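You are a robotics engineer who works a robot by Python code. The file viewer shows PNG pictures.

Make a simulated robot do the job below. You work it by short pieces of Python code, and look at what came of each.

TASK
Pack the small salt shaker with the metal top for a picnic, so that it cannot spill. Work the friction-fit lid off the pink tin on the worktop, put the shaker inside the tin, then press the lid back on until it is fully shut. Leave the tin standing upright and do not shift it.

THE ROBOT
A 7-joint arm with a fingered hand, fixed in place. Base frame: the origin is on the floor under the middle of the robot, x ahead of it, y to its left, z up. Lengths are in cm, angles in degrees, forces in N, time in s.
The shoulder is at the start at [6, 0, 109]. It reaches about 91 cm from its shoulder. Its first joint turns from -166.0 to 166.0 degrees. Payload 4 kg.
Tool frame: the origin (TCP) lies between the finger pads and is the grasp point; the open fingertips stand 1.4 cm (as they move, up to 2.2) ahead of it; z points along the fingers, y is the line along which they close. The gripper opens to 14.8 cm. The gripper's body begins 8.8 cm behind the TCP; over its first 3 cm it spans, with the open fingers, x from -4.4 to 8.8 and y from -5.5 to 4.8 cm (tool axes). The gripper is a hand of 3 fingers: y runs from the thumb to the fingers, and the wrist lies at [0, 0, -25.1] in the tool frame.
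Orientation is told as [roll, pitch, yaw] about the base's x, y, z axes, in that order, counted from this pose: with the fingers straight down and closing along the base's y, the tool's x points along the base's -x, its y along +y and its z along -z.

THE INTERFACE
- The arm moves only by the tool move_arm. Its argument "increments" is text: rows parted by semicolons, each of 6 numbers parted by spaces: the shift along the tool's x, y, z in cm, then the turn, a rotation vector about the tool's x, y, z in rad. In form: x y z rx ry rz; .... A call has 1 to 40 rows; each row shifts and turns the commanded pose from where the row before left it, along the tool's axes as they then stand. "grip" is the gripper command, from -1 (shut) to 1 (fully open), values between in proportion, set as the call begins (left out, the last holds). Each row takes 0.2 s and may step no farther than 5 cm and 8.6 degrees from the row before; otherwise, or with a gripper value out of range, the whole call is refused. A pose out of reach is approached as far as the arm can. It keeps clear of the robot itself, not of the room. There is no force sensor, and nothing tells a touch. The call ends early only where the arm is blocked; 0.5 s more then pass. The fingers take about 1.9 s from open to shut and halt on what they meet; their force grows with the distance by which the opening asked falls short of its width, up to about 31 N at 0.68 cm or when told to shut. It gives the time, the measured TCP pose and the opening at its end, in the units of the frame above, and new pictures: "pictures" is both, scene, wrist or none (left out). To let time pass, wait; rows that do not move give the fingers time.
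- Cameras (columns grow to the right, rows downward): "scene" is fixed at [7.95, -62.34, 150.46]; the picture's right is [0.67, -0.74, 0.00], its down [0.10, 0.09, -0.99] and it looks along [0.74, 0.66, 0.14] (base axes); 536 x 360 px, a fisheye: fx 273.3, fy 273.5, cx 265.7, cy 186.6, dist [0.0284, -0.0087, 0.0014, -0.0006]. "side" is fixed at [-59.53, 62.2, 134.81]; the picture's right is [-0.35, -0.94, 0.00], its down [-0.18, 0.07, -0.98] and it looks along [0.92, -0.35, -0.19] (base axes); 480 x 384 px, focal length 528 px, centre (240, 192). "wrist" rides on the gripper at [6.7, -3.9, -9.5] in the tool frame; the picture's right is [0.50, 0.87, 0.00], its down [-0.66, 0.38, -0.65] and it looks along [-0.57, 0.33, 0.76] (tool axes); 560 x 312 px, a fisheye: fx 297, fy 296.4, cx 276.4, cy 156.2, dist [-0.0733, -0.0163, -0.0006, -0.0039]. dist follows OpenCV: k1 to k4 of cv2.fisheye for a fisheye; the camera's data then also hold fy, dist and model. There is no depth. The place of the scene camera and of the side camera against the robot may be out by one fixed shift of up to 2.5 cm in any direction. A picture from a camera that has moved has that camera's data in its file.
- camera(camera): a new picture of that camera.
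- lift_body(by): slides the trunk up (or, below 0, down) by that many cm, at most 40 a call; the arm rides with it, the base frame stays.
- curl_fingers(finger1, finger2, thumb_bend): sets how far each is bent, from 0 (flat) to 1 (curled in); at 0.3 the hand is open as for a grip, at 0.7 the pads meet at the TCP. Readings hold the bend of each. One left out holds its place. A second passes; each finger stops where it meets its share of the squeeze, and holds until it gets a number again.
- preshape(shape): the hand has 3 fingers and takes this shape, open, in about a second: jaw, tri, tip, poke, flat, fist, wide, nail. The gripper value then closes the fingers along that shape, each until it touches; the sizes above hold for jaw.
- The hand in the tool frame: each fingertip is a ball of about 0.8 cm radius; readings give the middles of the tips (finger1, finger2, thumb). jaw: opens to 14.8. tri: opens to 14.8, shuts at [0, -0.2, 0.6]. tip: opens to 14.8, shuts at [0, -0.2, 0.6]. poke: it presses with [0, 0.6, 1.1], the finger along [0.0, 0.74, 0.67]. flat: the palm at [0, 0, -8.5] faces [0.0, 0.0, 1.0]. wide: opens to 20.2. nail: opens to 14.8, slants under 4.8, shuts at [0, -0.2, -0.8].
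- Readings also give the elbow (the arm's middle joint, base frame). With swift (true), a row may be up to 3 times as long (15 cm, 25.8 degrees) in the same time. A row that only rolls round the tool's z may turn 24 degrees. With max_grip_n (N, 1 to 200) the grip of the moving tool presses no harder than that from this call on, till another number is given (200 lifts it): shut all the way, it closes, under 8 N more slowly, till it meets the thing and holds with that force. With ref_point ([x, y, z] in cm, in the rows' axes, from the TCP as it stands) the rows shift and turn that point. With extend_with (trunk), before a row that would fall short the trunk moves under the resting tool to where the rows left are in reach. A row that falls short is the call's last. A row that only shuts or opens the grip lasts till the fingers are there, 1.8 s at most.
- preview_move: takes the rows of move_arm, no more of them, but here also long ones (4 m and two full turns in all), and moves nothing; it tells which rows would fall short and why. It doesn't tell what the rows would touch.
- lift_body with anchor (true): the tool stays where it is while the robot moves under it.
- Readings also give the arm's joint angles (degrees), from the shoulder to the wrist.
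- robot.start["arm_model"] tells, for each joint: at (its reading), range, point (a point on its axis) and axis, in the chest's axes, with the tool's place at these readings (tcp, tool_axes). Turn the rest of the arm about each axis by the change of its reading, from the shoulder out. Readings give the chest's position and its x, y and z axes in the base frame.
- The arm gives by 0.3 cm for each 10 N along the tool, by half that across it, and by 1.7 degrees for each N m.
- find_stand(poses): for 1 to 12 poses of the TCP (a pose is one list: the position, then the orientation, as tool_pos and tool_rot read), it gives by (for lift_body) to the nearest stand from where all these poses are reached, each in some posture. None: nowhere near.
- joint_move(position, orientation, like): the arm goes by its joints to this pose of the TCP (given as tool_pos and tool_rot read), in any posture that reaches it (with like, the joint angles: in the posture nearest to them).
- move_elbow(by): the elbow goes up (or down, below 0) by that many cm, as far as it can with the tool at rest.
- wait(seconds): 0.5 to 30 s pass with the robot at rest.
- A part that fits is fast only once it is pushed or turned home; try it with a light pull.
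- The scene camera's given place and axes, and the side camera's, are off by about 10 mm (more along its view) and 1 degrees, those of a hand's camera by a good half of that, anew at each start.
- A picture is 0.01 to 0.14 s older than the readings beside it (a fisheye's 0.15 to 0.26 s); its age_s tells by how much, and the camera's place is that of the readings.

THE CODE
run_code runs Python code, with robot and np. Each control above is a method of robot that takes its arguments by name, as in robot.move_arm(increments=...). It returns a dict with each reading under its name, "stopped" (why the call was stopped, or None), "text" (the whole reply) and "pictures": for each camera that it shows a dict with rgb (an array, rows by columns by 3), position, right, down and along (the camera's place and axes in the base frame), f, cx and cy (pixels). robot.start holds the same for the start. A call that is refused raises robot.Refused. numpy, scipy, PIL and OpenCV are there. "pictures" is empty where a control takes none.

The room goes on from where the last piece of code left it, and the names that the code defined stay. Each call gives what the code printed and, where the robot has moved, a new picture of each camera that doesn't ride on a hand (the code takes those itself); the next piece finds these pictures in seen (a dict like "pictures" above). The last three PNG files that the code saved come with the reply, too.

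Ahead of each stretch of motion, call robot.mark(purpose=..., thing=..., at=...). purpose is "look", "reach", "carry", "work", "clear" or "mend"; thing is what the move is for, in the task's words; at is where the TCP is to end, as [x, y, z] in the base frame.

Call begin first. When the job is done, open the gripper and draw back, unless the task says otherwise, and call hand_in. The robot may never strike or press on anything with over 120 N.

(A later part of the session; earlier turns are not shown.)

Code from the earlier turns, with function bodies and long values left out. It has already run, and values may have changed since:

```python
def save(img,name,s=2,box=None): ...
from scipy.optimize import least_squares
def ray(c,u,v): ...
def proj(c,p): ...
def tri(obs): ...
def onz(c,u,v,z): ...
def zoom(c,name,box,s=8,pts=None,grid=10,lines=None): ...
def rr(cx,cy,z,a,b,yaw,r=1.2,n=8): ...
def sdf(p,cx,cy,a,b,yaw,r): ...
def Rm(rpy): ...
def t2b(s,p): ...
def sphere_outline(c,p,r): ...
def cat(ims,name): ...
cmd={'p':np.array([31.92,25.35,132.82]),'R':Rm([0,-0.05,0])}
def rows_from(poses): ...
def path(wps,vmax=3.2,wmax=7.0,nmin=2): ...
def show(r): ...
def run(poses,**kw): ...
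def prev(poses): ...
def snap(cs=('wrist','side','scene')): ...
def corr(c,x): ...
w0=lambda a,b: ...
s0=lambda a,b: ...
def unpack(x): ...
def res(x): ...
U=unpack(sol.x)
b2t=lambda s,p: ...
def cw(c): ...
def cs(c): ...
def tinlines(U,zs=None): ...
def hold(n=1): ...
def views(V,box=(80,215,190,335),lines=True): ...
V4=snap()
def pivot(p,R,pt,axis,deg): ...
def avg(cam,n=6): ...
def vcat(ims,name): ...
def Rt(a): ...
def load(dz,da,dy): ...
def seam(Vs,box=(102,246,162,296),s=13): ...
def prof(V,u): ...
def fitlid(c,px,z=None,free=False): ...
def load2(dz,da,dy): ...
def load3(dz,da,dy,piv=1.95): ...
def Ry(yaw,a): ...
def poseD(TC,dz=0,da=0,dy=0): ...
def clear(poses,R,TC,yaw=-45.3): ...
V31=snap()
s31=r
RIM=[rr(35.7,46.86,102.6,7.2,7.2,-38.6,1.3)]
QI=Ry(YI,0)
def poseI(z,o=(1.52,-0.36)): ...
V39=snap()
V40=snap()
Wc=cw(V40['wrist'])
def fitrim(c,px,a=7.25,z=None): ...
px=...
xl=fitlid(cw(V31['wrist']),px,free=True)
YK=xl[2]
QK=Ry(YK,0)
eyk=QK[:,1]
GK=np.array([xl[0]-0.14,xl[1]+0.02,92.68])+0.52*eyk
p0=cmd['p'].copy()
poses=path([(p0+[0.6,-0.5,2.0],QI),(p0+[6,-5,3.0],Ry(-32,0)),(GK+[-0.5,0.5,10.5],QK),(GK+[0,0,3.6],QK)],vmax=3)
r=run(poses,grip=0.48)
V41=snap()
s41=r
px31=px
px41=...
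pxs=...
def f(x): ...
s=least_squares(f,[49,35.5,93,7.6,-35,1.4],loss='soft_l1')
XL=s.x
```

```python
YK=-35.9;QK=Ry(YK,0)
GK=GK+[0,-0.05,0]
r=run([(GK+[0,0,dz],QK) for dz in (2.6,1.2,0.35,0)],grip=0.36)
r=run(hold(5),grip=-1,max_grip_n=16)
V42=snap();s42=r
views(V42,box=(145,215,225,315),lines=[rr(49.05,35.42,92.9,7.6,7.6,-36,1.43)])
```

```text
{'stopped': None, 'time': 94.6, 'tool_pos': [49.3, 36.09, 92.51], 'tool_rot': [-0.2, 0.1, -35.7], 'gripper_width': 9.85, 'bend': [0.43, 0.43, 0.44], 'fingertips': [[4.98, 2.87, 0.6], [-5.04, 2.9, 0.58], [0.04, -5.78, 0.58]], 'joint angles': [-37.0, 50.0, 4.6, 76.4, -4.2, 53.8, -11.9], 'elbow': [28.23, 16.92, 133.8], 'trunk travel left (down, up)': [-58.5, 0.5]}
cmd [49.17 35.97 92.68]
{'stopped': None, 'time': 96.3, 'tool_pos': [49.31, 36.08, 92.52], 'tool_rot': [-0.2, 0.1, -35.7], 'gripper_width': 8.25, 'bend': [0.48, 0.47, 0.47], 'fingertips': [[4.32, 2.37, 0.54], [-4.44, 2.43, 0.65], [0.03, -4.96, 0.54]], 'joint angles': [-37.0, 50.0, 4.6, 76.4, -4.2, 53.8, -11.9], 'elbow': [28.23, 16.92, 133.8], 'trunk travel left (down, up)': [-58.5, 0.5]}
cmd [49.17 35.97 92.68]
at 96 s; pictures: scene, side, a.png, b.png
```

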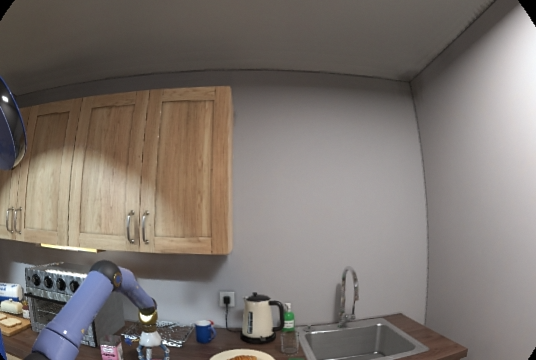

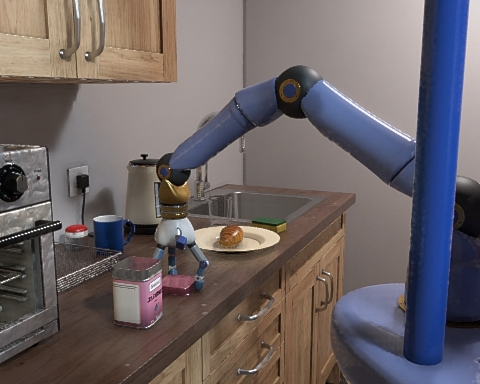

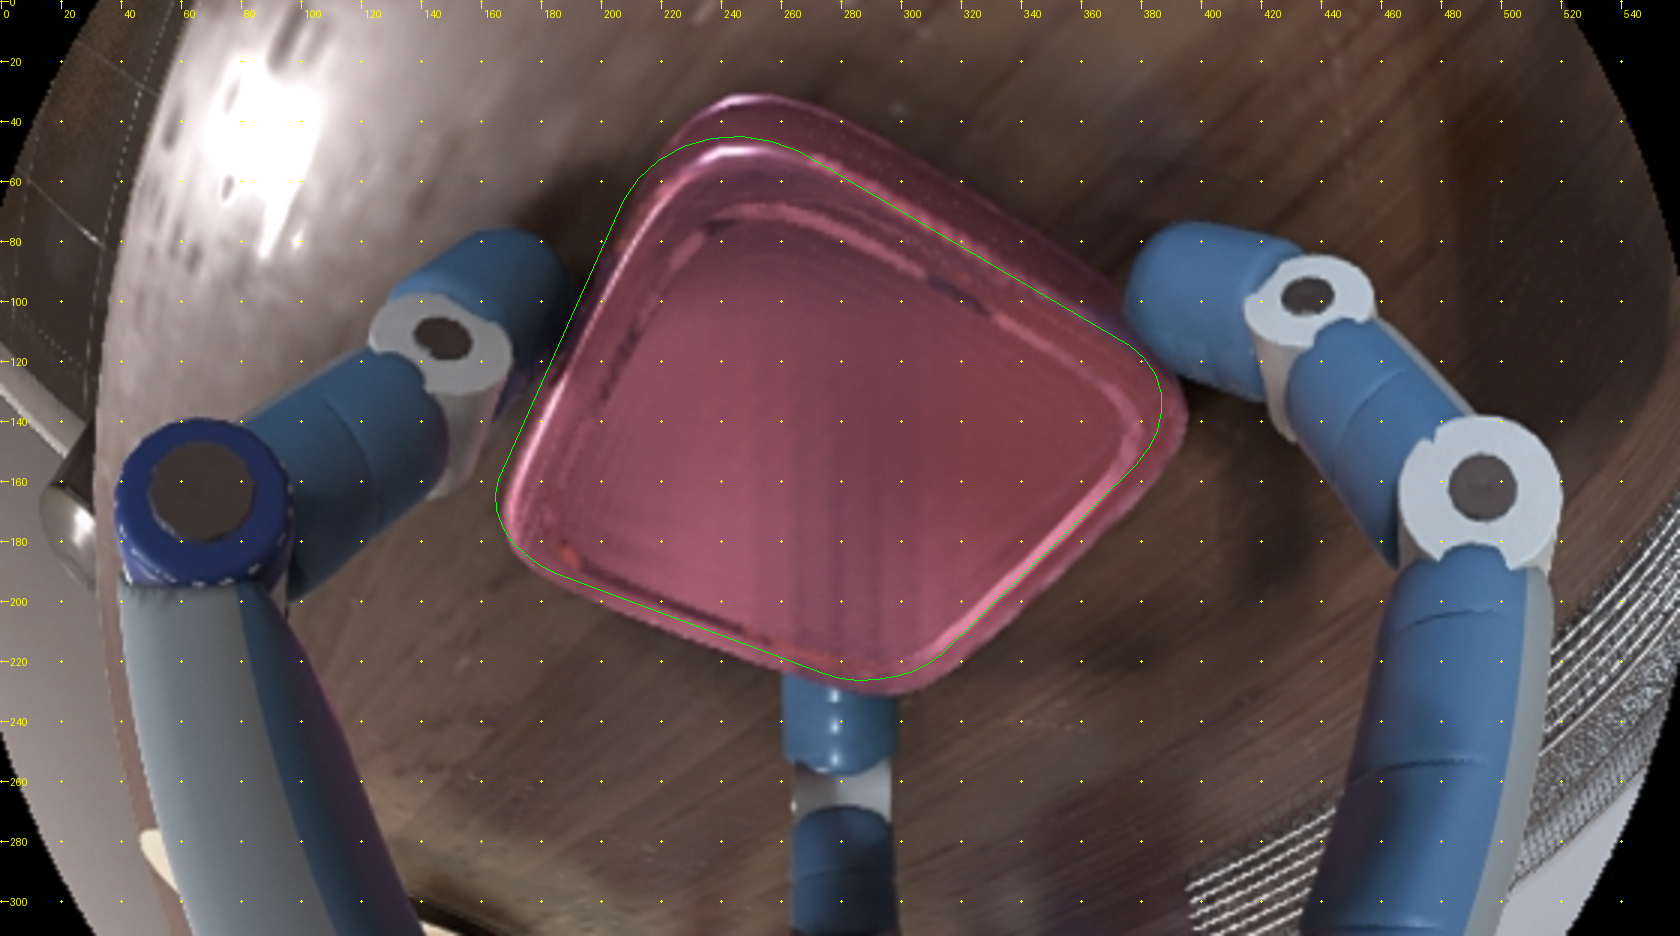

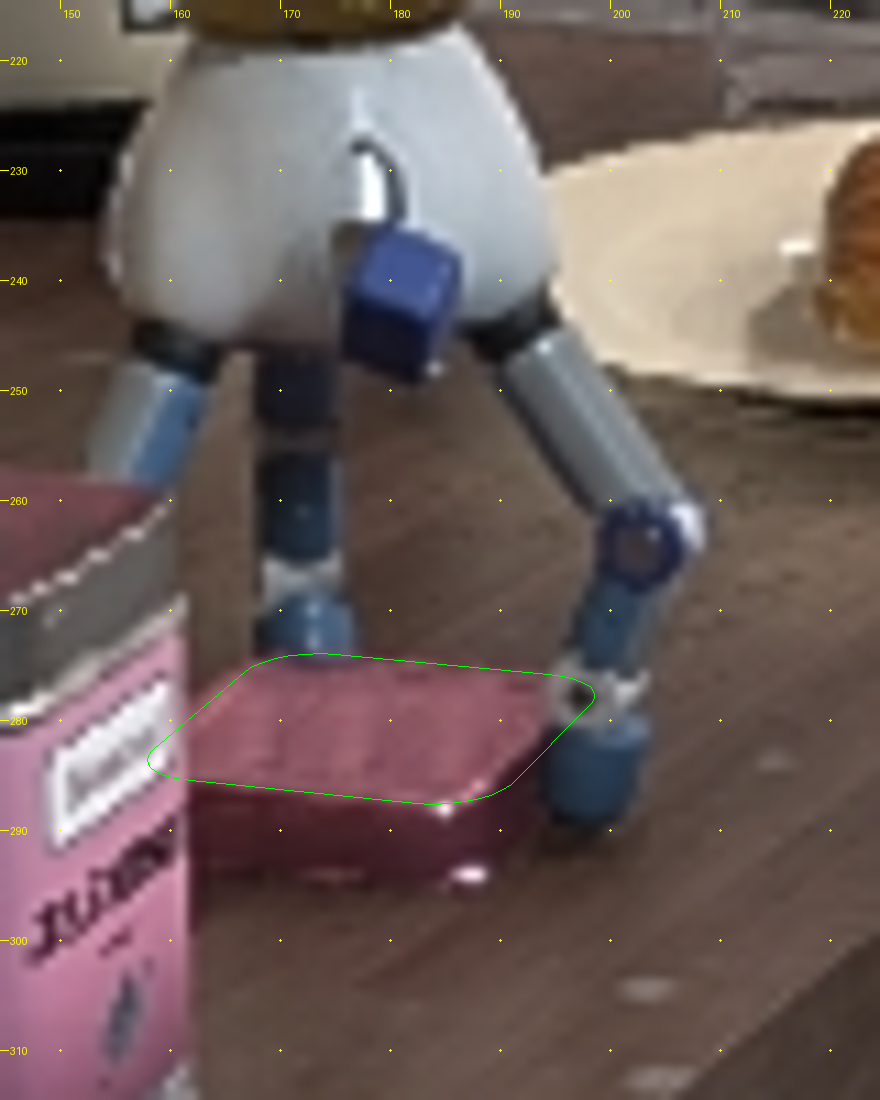

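```python
print(cmd)
print({k:v for k,v in s42.items() if k not in('pictures','text')})
V=snap()
views(V)
```

```text
{'p': array([49.17, 35.97, 92.68]), 'R': array([[-0.81,  0.59,  0.  ],
       [ 0.59,  0.81,  0.  ],
       [ 0.  ,  0.  , -1.  ]])}
{'stopped': None, 'time': 96.3, 'tool_pos': [49.31, 36.08, 92.52], 'tool_rot': [-0.2, 0.1, -35.7], 'gripper_width': 8.25, 'shape': 'jaw', 'bend': [0.48, 0.47, 0.47], 'fingertips': [[4.32, 2.37, 0.54], [-4.44, 2.43, 0.65], [0.03, -4.96, 0.54]], 'joint angles': [-37.0, 50.0, 4.6, 76.4, -4.2, 53.8, -11.9], 'elbow': [28.23, 16.92, 133.8], "joints allow a turn about the tool's z of": [220.0, -190.0], 'trunk travel left (down, up)': [-58.5, 0.5], 'chest position': [0.07, 0.01, 115.0], 'chest axes': [[1.0, 0.0, -0.0001], [0.0, 1.0, -0.0002], [0.0001, 0.0002, 1.0]]}
at 96 s; pictures: a.png, b.png
```

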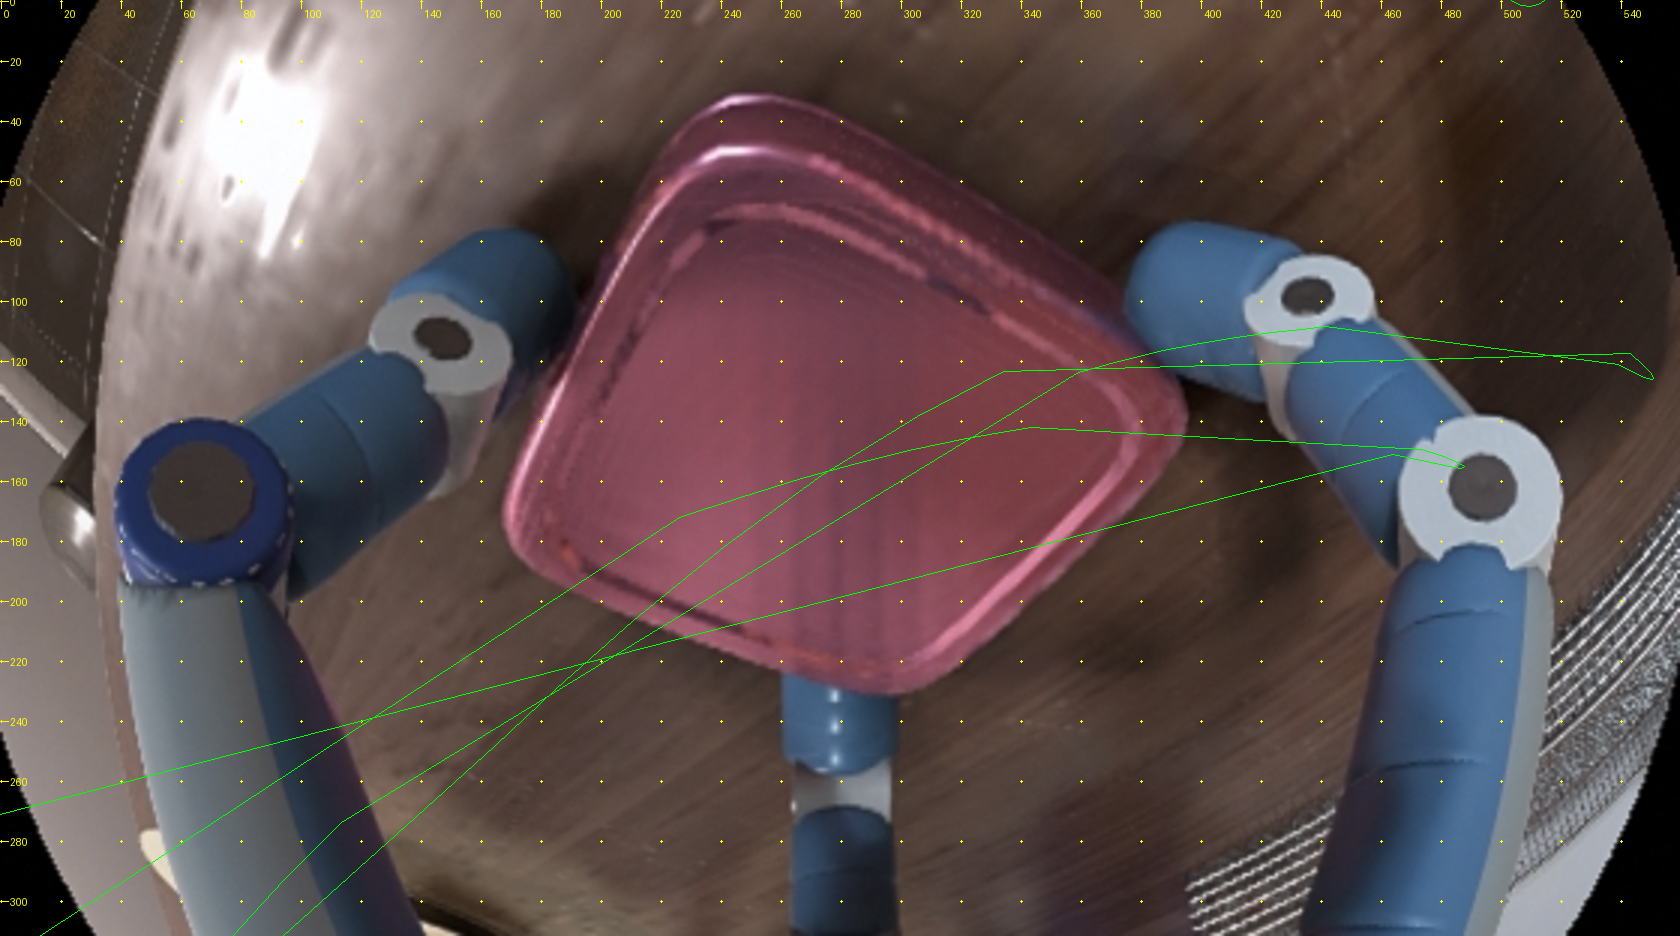

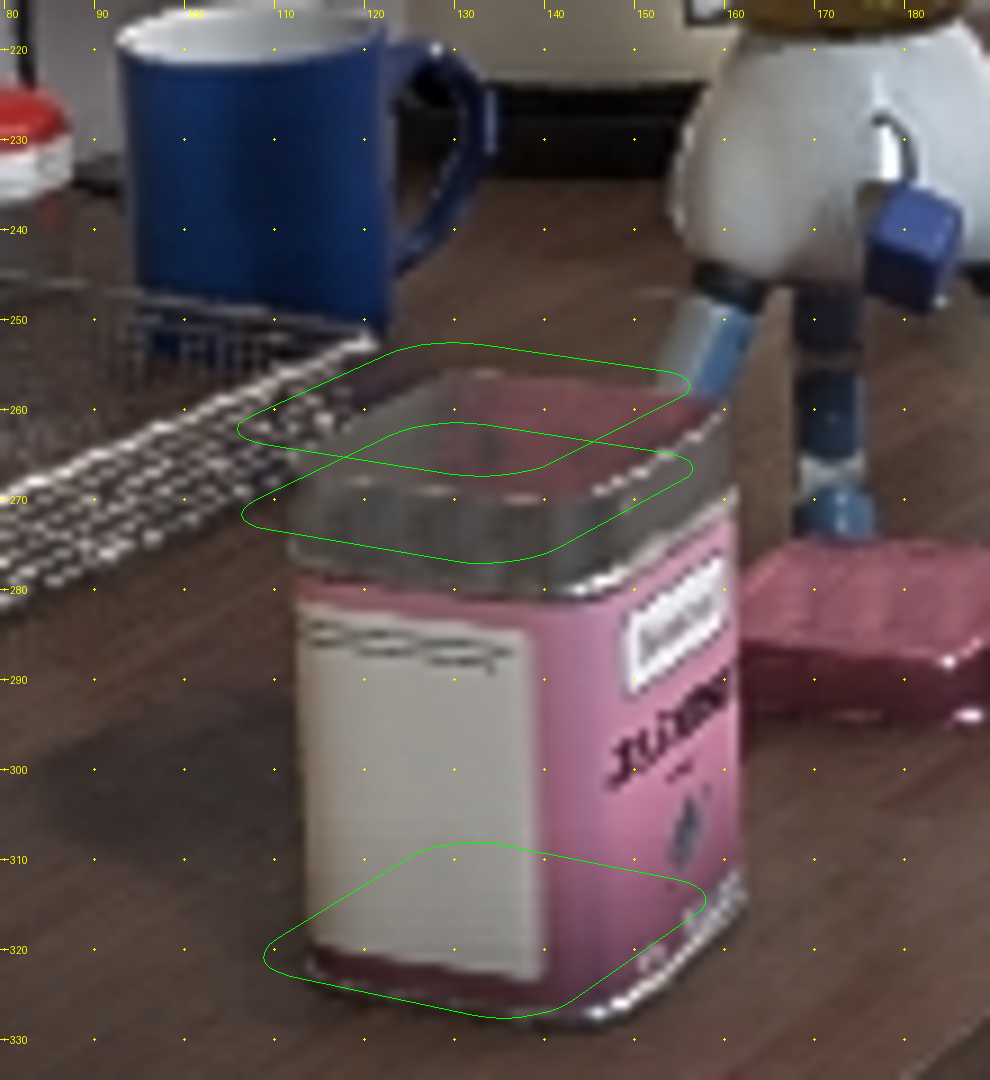

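```python
QL=Ry(-39.4,0)
H=np.array([35.8,47.08,105.0])
robot.mark(purpose='carry',thing='lid of the pink tin',at=[35.8,47.1,102.3])
P=path([([48.9,36.2,97.0],QK),([46.0,38.7,104.3],Ry(-37,0)),([40.5,43.2,106.8],Ry(-38.6,0)),([36.3,46.7,106.2],QL),(H,QL)],vmax=3.0)
P=P+[P[-1]]
print(np.array([p for p,R in P]).round(1))
prev(P)
s43=run(P)
V43=snap()
TL=lambda x,y,yaw:[rr(x,y,102.65,7.25,7.25,yaw,1.3),rr(x,y,91.1,7.3,7.3,yaw,1.3)]
views(V43,box=(80,215,190,335),lines=TL(35.67,46.72,-39.3))
```

```text
[[ 49.1  36.   93.8]
 [ 49.   36.1  96. ]
 [ 48.6  36.5  98.9]
 [ 47.6  37.4 101.8]
 [ 46.3  38.5 104. ]
 [ 44.6  39.9 105.4]
 [ 42.3  41.7 106.5]
 [ 40.   43.6 106.8]
 [ 37.6  45.6 106.6]
 [ 36.2  46.8 106.1]
 [ 35.8  47.1 105. ]
 [ 35.8  47.1 105. ]]
every row is in reach
fingertips at the last pose, as now bent (base frame): [[34.1, 51.6, 104.4], [40.8, 46.1, 104.4], [32.8, 43.2, 104.5]]
{'stopped': None, 'time': 99.2, 'tool_pos': [35.75, 46.95, 105.0], 'tool_rot': [0.2, 0.1, -39.2], 'gripper_width': 8.23, 'bend': [0.48, 0.47, 0.48], 'fingertips': [[4.32, 2.37, 0.54], [-4.4, 2.52, 0.6], [0.03, -4.96, 0.54]], 'joint angles': [-54.9, 39.3, 4.3, 72.5, -2.8, 68.0, 8.7], 'elbow': [19.53, 20.0, 138.67], 'trunk travel left (down, up)': [-58.5, 0.5]}
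cmd [ 35.8   47.08 105.  ]
at 99 s; pictures: scene, side, a.png, b.png
```

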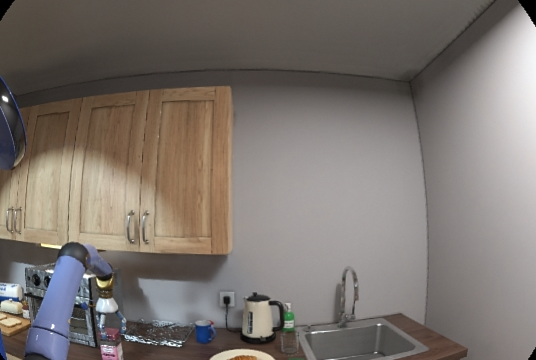

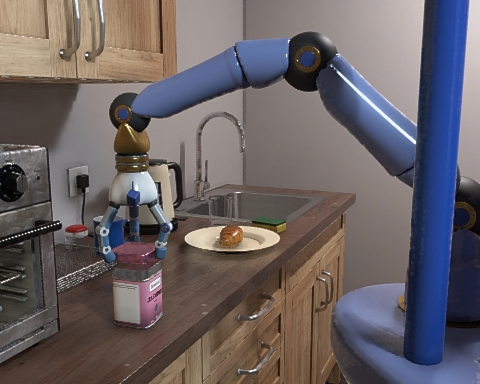

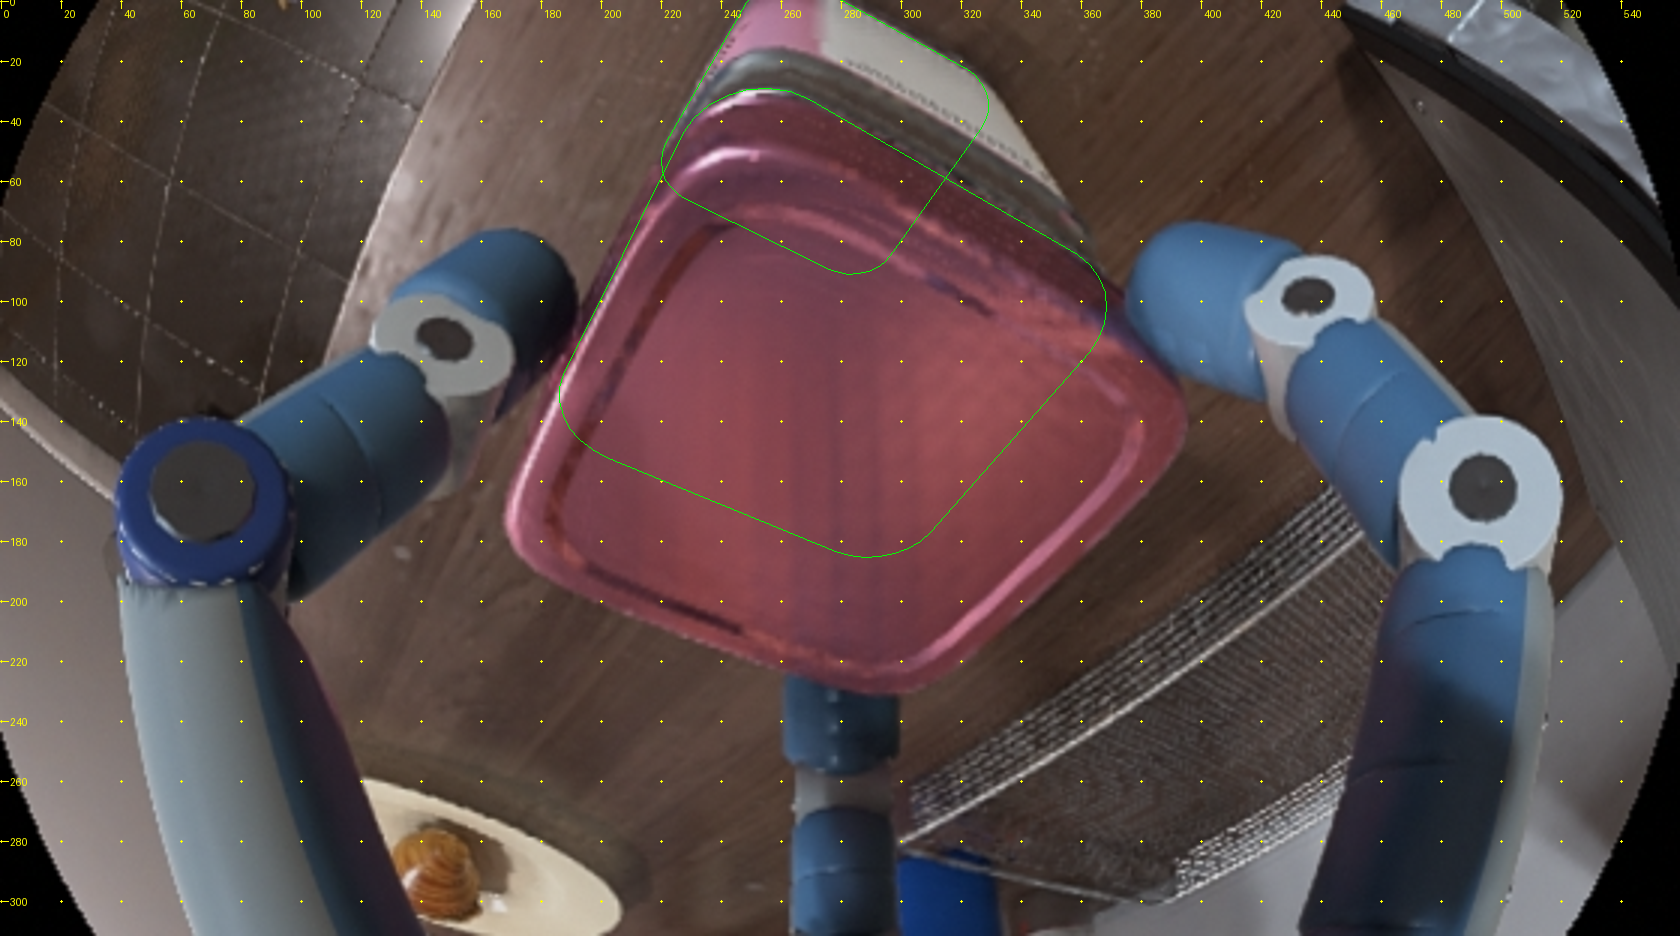

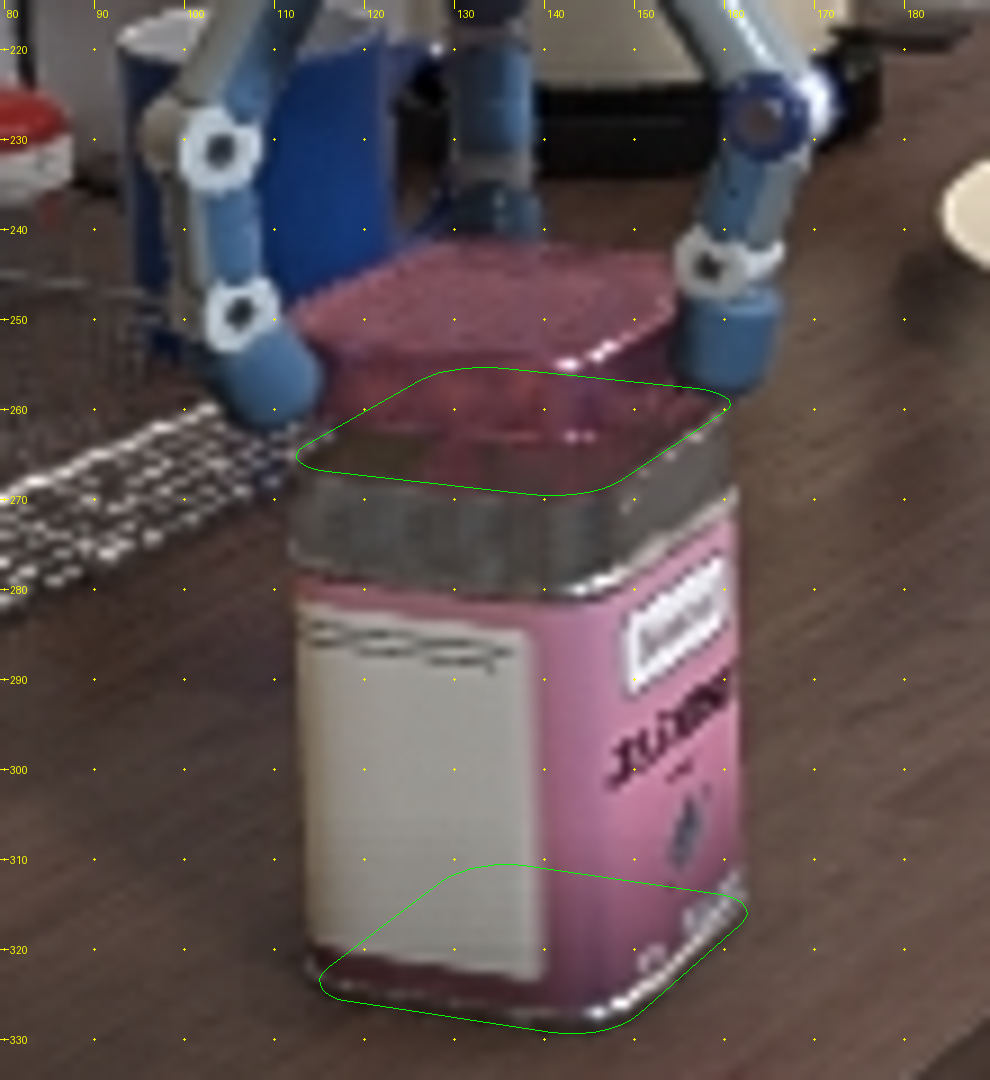

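```python
print(U)
im=zoom(cw(V43['wrist']),'a.png',(190,0,400,130),8,grid=10)
im=zoom(cw(V4['wrist']),'b.png',(190,0,400,130),8,grid=10)
def gain(c,g=2.0):
    d=dict(c);d['rgb']=np.clip((np.asarray(c['rgb'])/255.)**0.7*255*1.1,0,255);return d
zoom(gain(cs(V43['side'])),'c.png',(100,230,175,295),18,grid=5)
```

```text
{'w': array([-0.37, -0.08,  0.09,  0.61,  0.48,  0.16]), 's': array([-0.37,  0.83, -0.69,  0.21,  0.31,  0.09]), 'T': array([ 37.04,  47.52, 102.82,   7.54, -45.11,   1.43]), 'tip': array([ 0.21, -0.6 ,  1.01]), 'zt': np.float64(91.09780623363177), 'pts': array([[ 38.2 ,  33.07,  91.1 ],
       [ 34.1 ,  34.14,  91.1 ],
       [ 48.84,  26.96,  91.1 ],
       [ 19.18,  51.76,  91.11],
       [ 83.04,  34.16,  91.1 ],
       [ 70.1 ,  45.  ,  94.39],
       [ 31.68,  42.58, 112.46],
       [ 34.4 ,  53.99, 112.27],
       [ 31.67,  42.6 , 115.84],
       [ 34.53,  53.51, 115.67]])}
at 99 s; pictures: a.png, b.png, c.png
```

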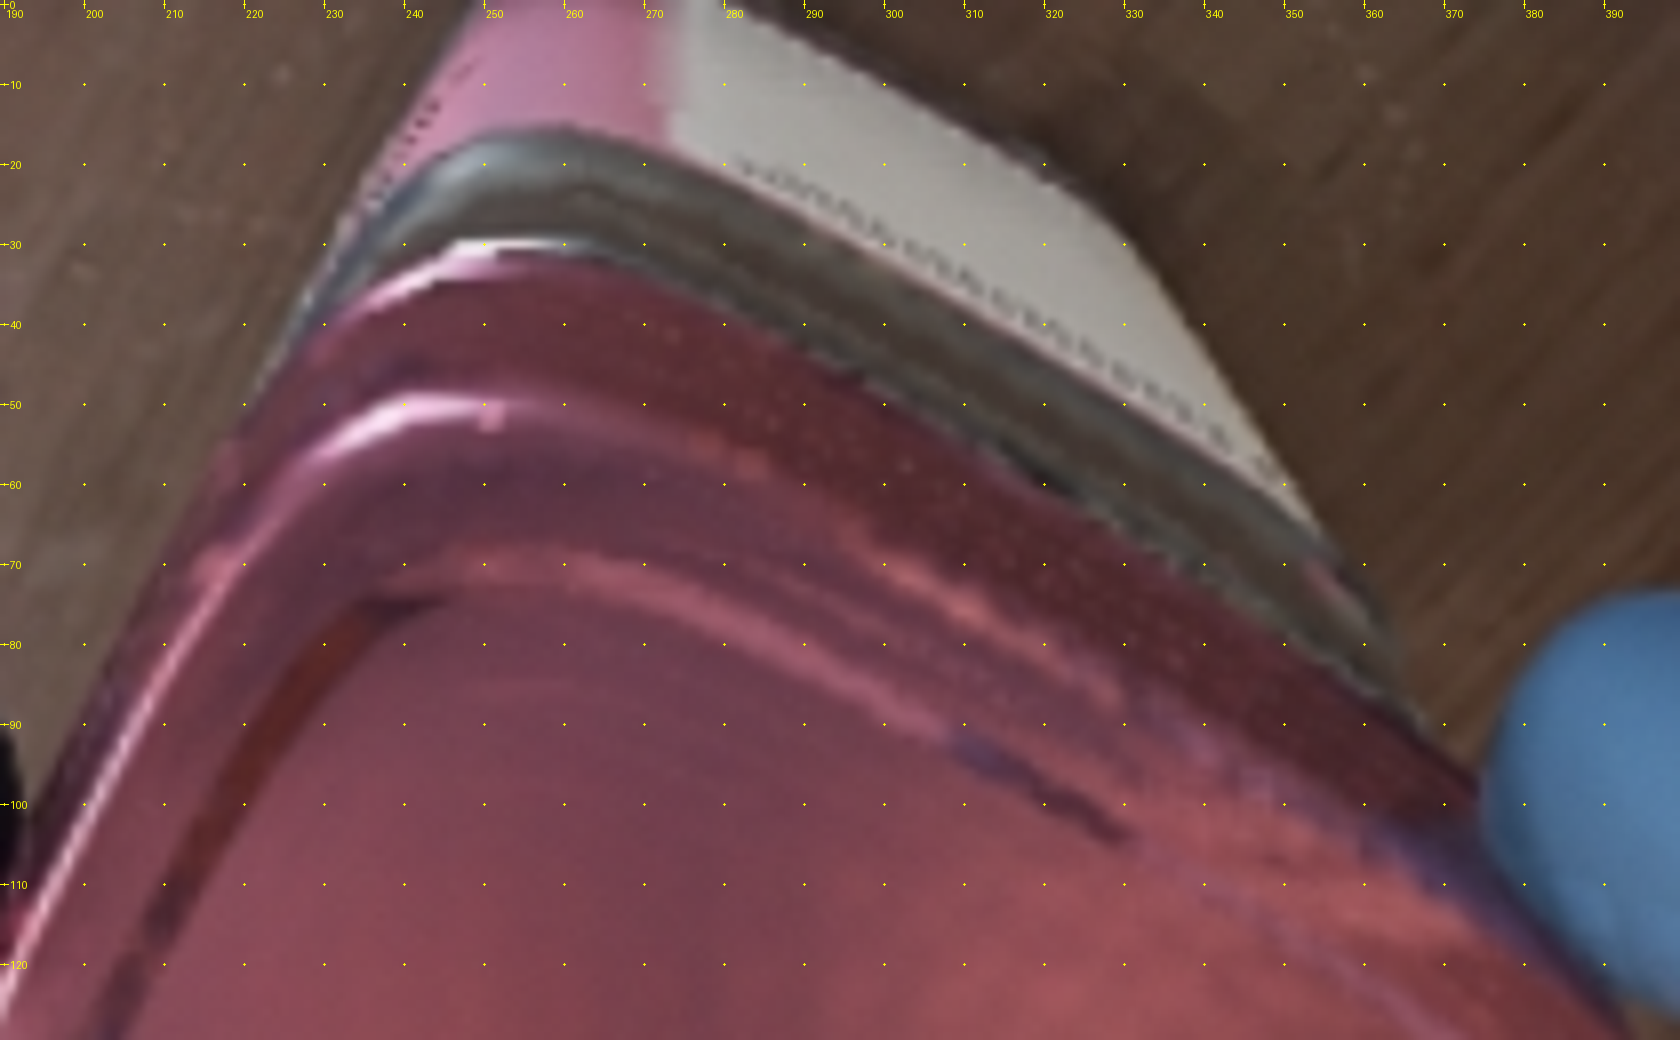

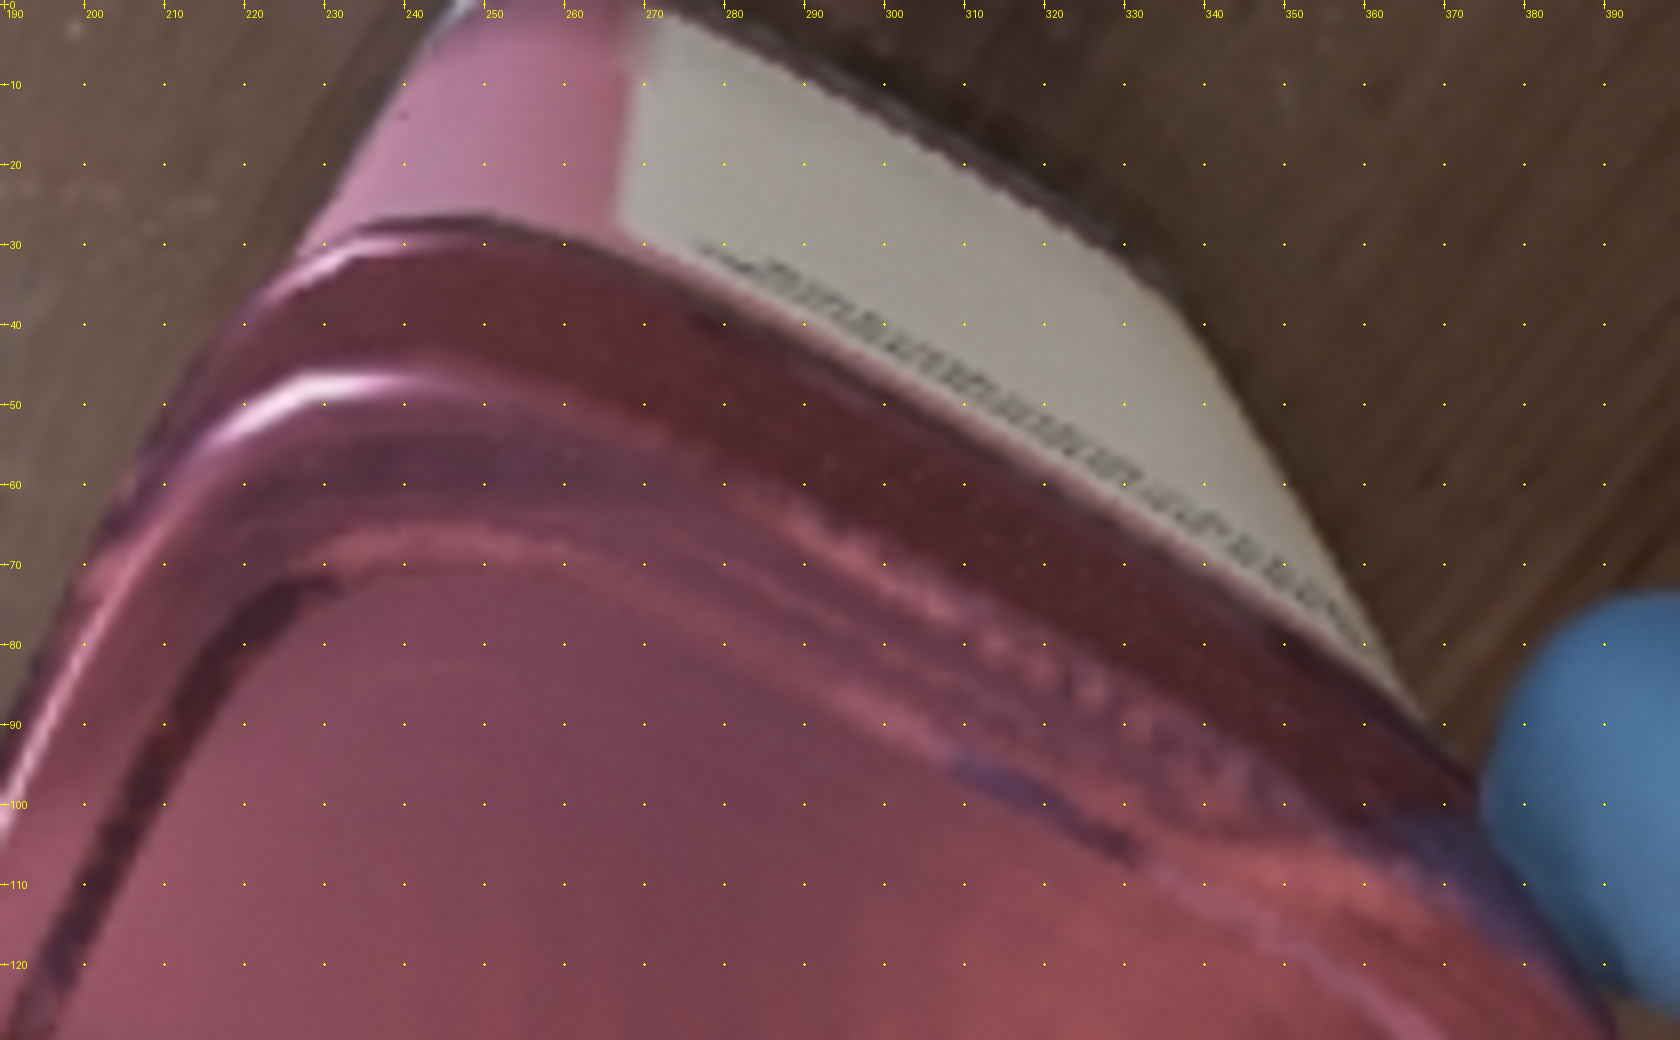

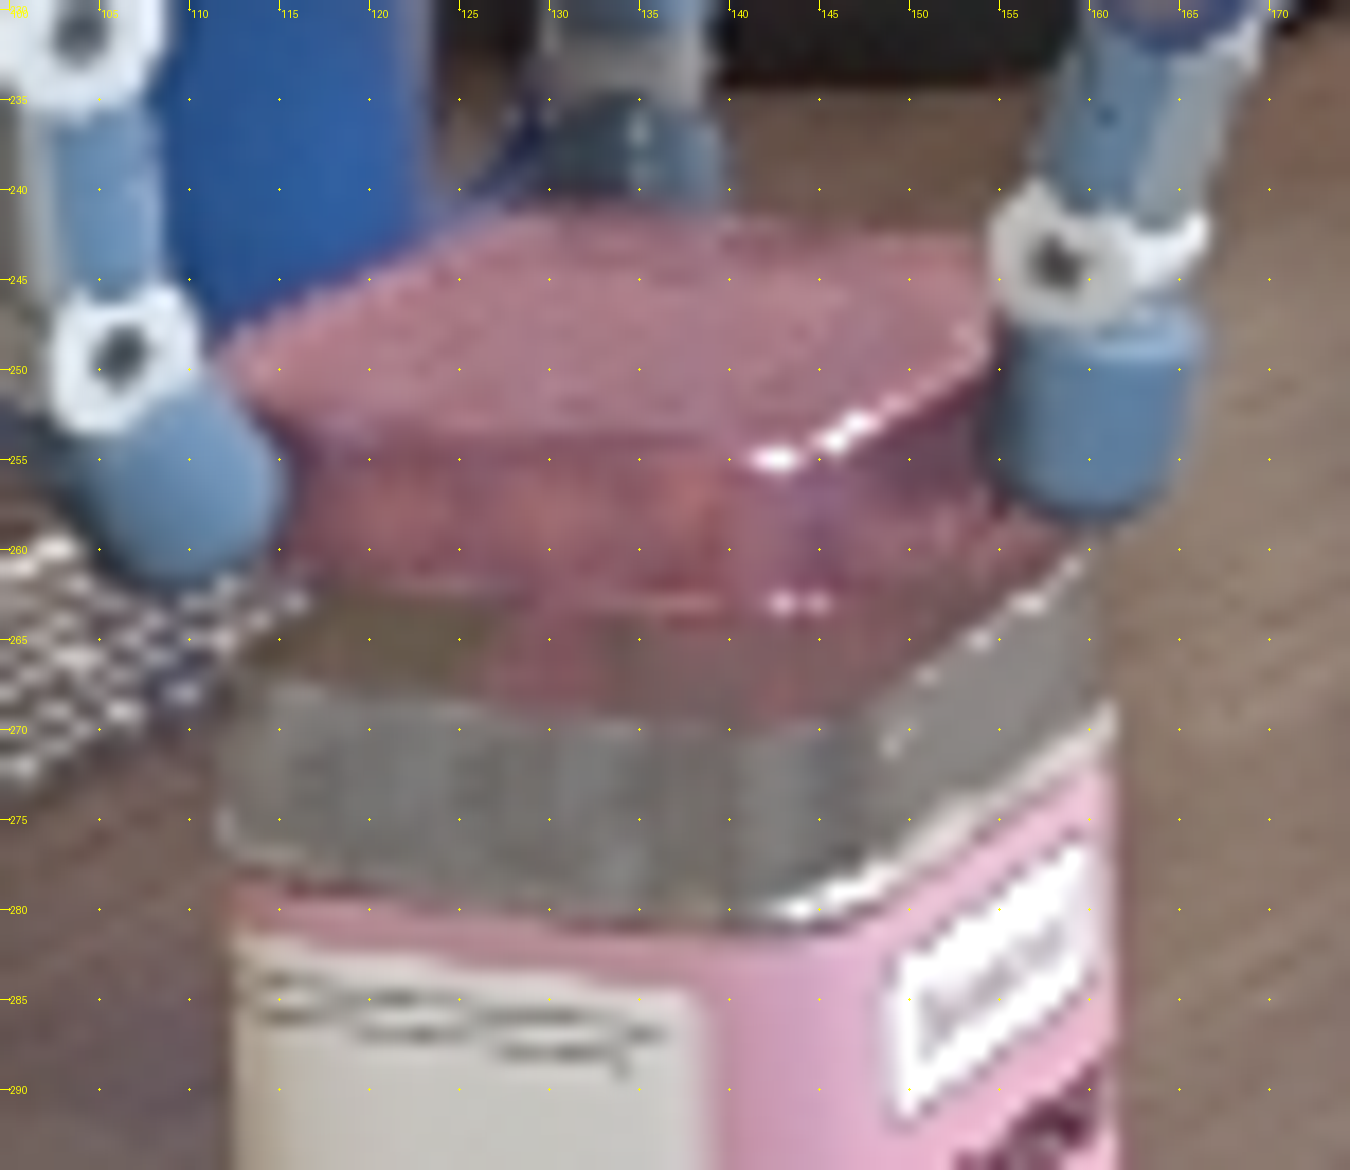

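```python
bead43=[(223,46),(228,37),(233,29.5),(238,23.5),(244,18.5),(250,16),(258,15.2),(266,16.6),(275,19.5),(290,26.7),(310,37.7),(330,49.7),(350,62.3),(357,69.5),(362,77)]
bead4=[(232,28.5),(240,26.8),(248,26.2),(258,28),(270,32.3),(290,42),(310,53),(330,65),(350,77.8),(362,86)]
sk43=[(195,96),(205,76),(213,62),(220,51),(228,40.7),(236,35),(245,30.6),(255,30.3),(265,32),(280,37.8),(300,48.5),(320,60.5),(340,73),(360,86.5),(372,95.5)]
sk4=[(190,84.5),(203,60),(211,47.5),(222,36),(232,30),(243,28.7),(255,30),(270,35),(290,44.5),(310,55.5),(330,67.5),(350,80),(370,93.5)]
def fit2(c,px,z,a,rc,x0):
    q=np.array([onz(c,u,v,z) for u,v in px])
    s=least_squares(lambda x:sdf(q,x[0],x[1],a,a,x[2],rc),x0,loss='soft_l1',f_scale=0.05)
    return s.x.round(2),np.abs(s.fun).max().round(2)
c43=cw(V43['wrist']);c4=cw(V4['wrist'])
print(c43['position'],c4['position'])
dz=c43['position'][2]-c4['position'][2];print(dz)
for zb in (100.6,100.8,101.0):
  for a in (7.55,7.7):
    print(zb,a,'bead43',fit2(c43,bead43,zb,a,1.45,[35.7,46.7,-39]),'bead4',fit2(c4,bead4,zb,a,1.45,[37,47.5,-45]))
for zs in (100.9,101.1,101.3):
    print(zs,'sk43',fit2(c43,sk43,zs+dz,7.6,1.45,[35.7,46.7,-39]),'sk4',fit2(c4,sk4,zs,7.6,1.45,[37,47.5,-45]))
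zoom(c43,'a.png',(150,20,410,245),6,grid=10)
zoom(c4,'b.png',(150,20,410,245),6,grid=10)
```

```text
[ 28.07  47.91 114.44] [ 29.94  49.61 112.37]
2.0678169056023137
100.6 7.55 bead43 (array([ 35.67,  46.84, -39.01]), np.float64(0.05)) bead4 (array([ 37.3 ,  47.37, -44.24]), np.float64(0.03))
100.6 7.7 bead43 (array([ 35.78,  46.82, -39.51]), np.float64(0.06)) bead4 (array([ 37.4 ,  47.36, -44.46]), np.float64(0.04))
100.8 7.55 bead43 (array([ 35.63,  46.84, -39.39]), np.float64(0.05)) bead4 (array([ 37.25,  47.39, -44.4 ]), np.float64(0.03))
100.8 7.7 bead43 (array([ 35.74,  46.83, -39.8 ]), np.float64(0.09)) bead4 (array([ 37.35,  47.38, -44.6 ]), np.float64(0.04))
101.0 7.55 bead43 (array([ 35.6 ,  46.85, -39.73]), np.float64(0.07)) bead4 (array([ 37.2 ,  47.41, -44.55]), np.float64(0.03))
101.0 7.7 bead43 (array([ 35.7 ,  46.85, -40.03]), np.float64(0.12)) bead4 (array([ 37.31,  47.41, -44.69]), np.float64(0.04))
100.9 sk43 (array([ 35.78,  46.67, -39.55]), np.float64(0.09)) sk4 (array([ 37.28,  47.28, -43.27]), np.float64(0.2))
101.1 sk43 (array([ 35.73,  46.69, -39.65]), np.float64(0.08)) sk4 (array([ 37.24,  47.32, -43.29]), np.float64(0.19))
101.3 sk43 (array([ 35.69,  46.71, -39.84]), np.float64(0.06)) sk4 (array([ 37.2 ,  47.35, -43.37]), np.float64(0.18))
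at 99 s; pictures: a.png, b.png
```

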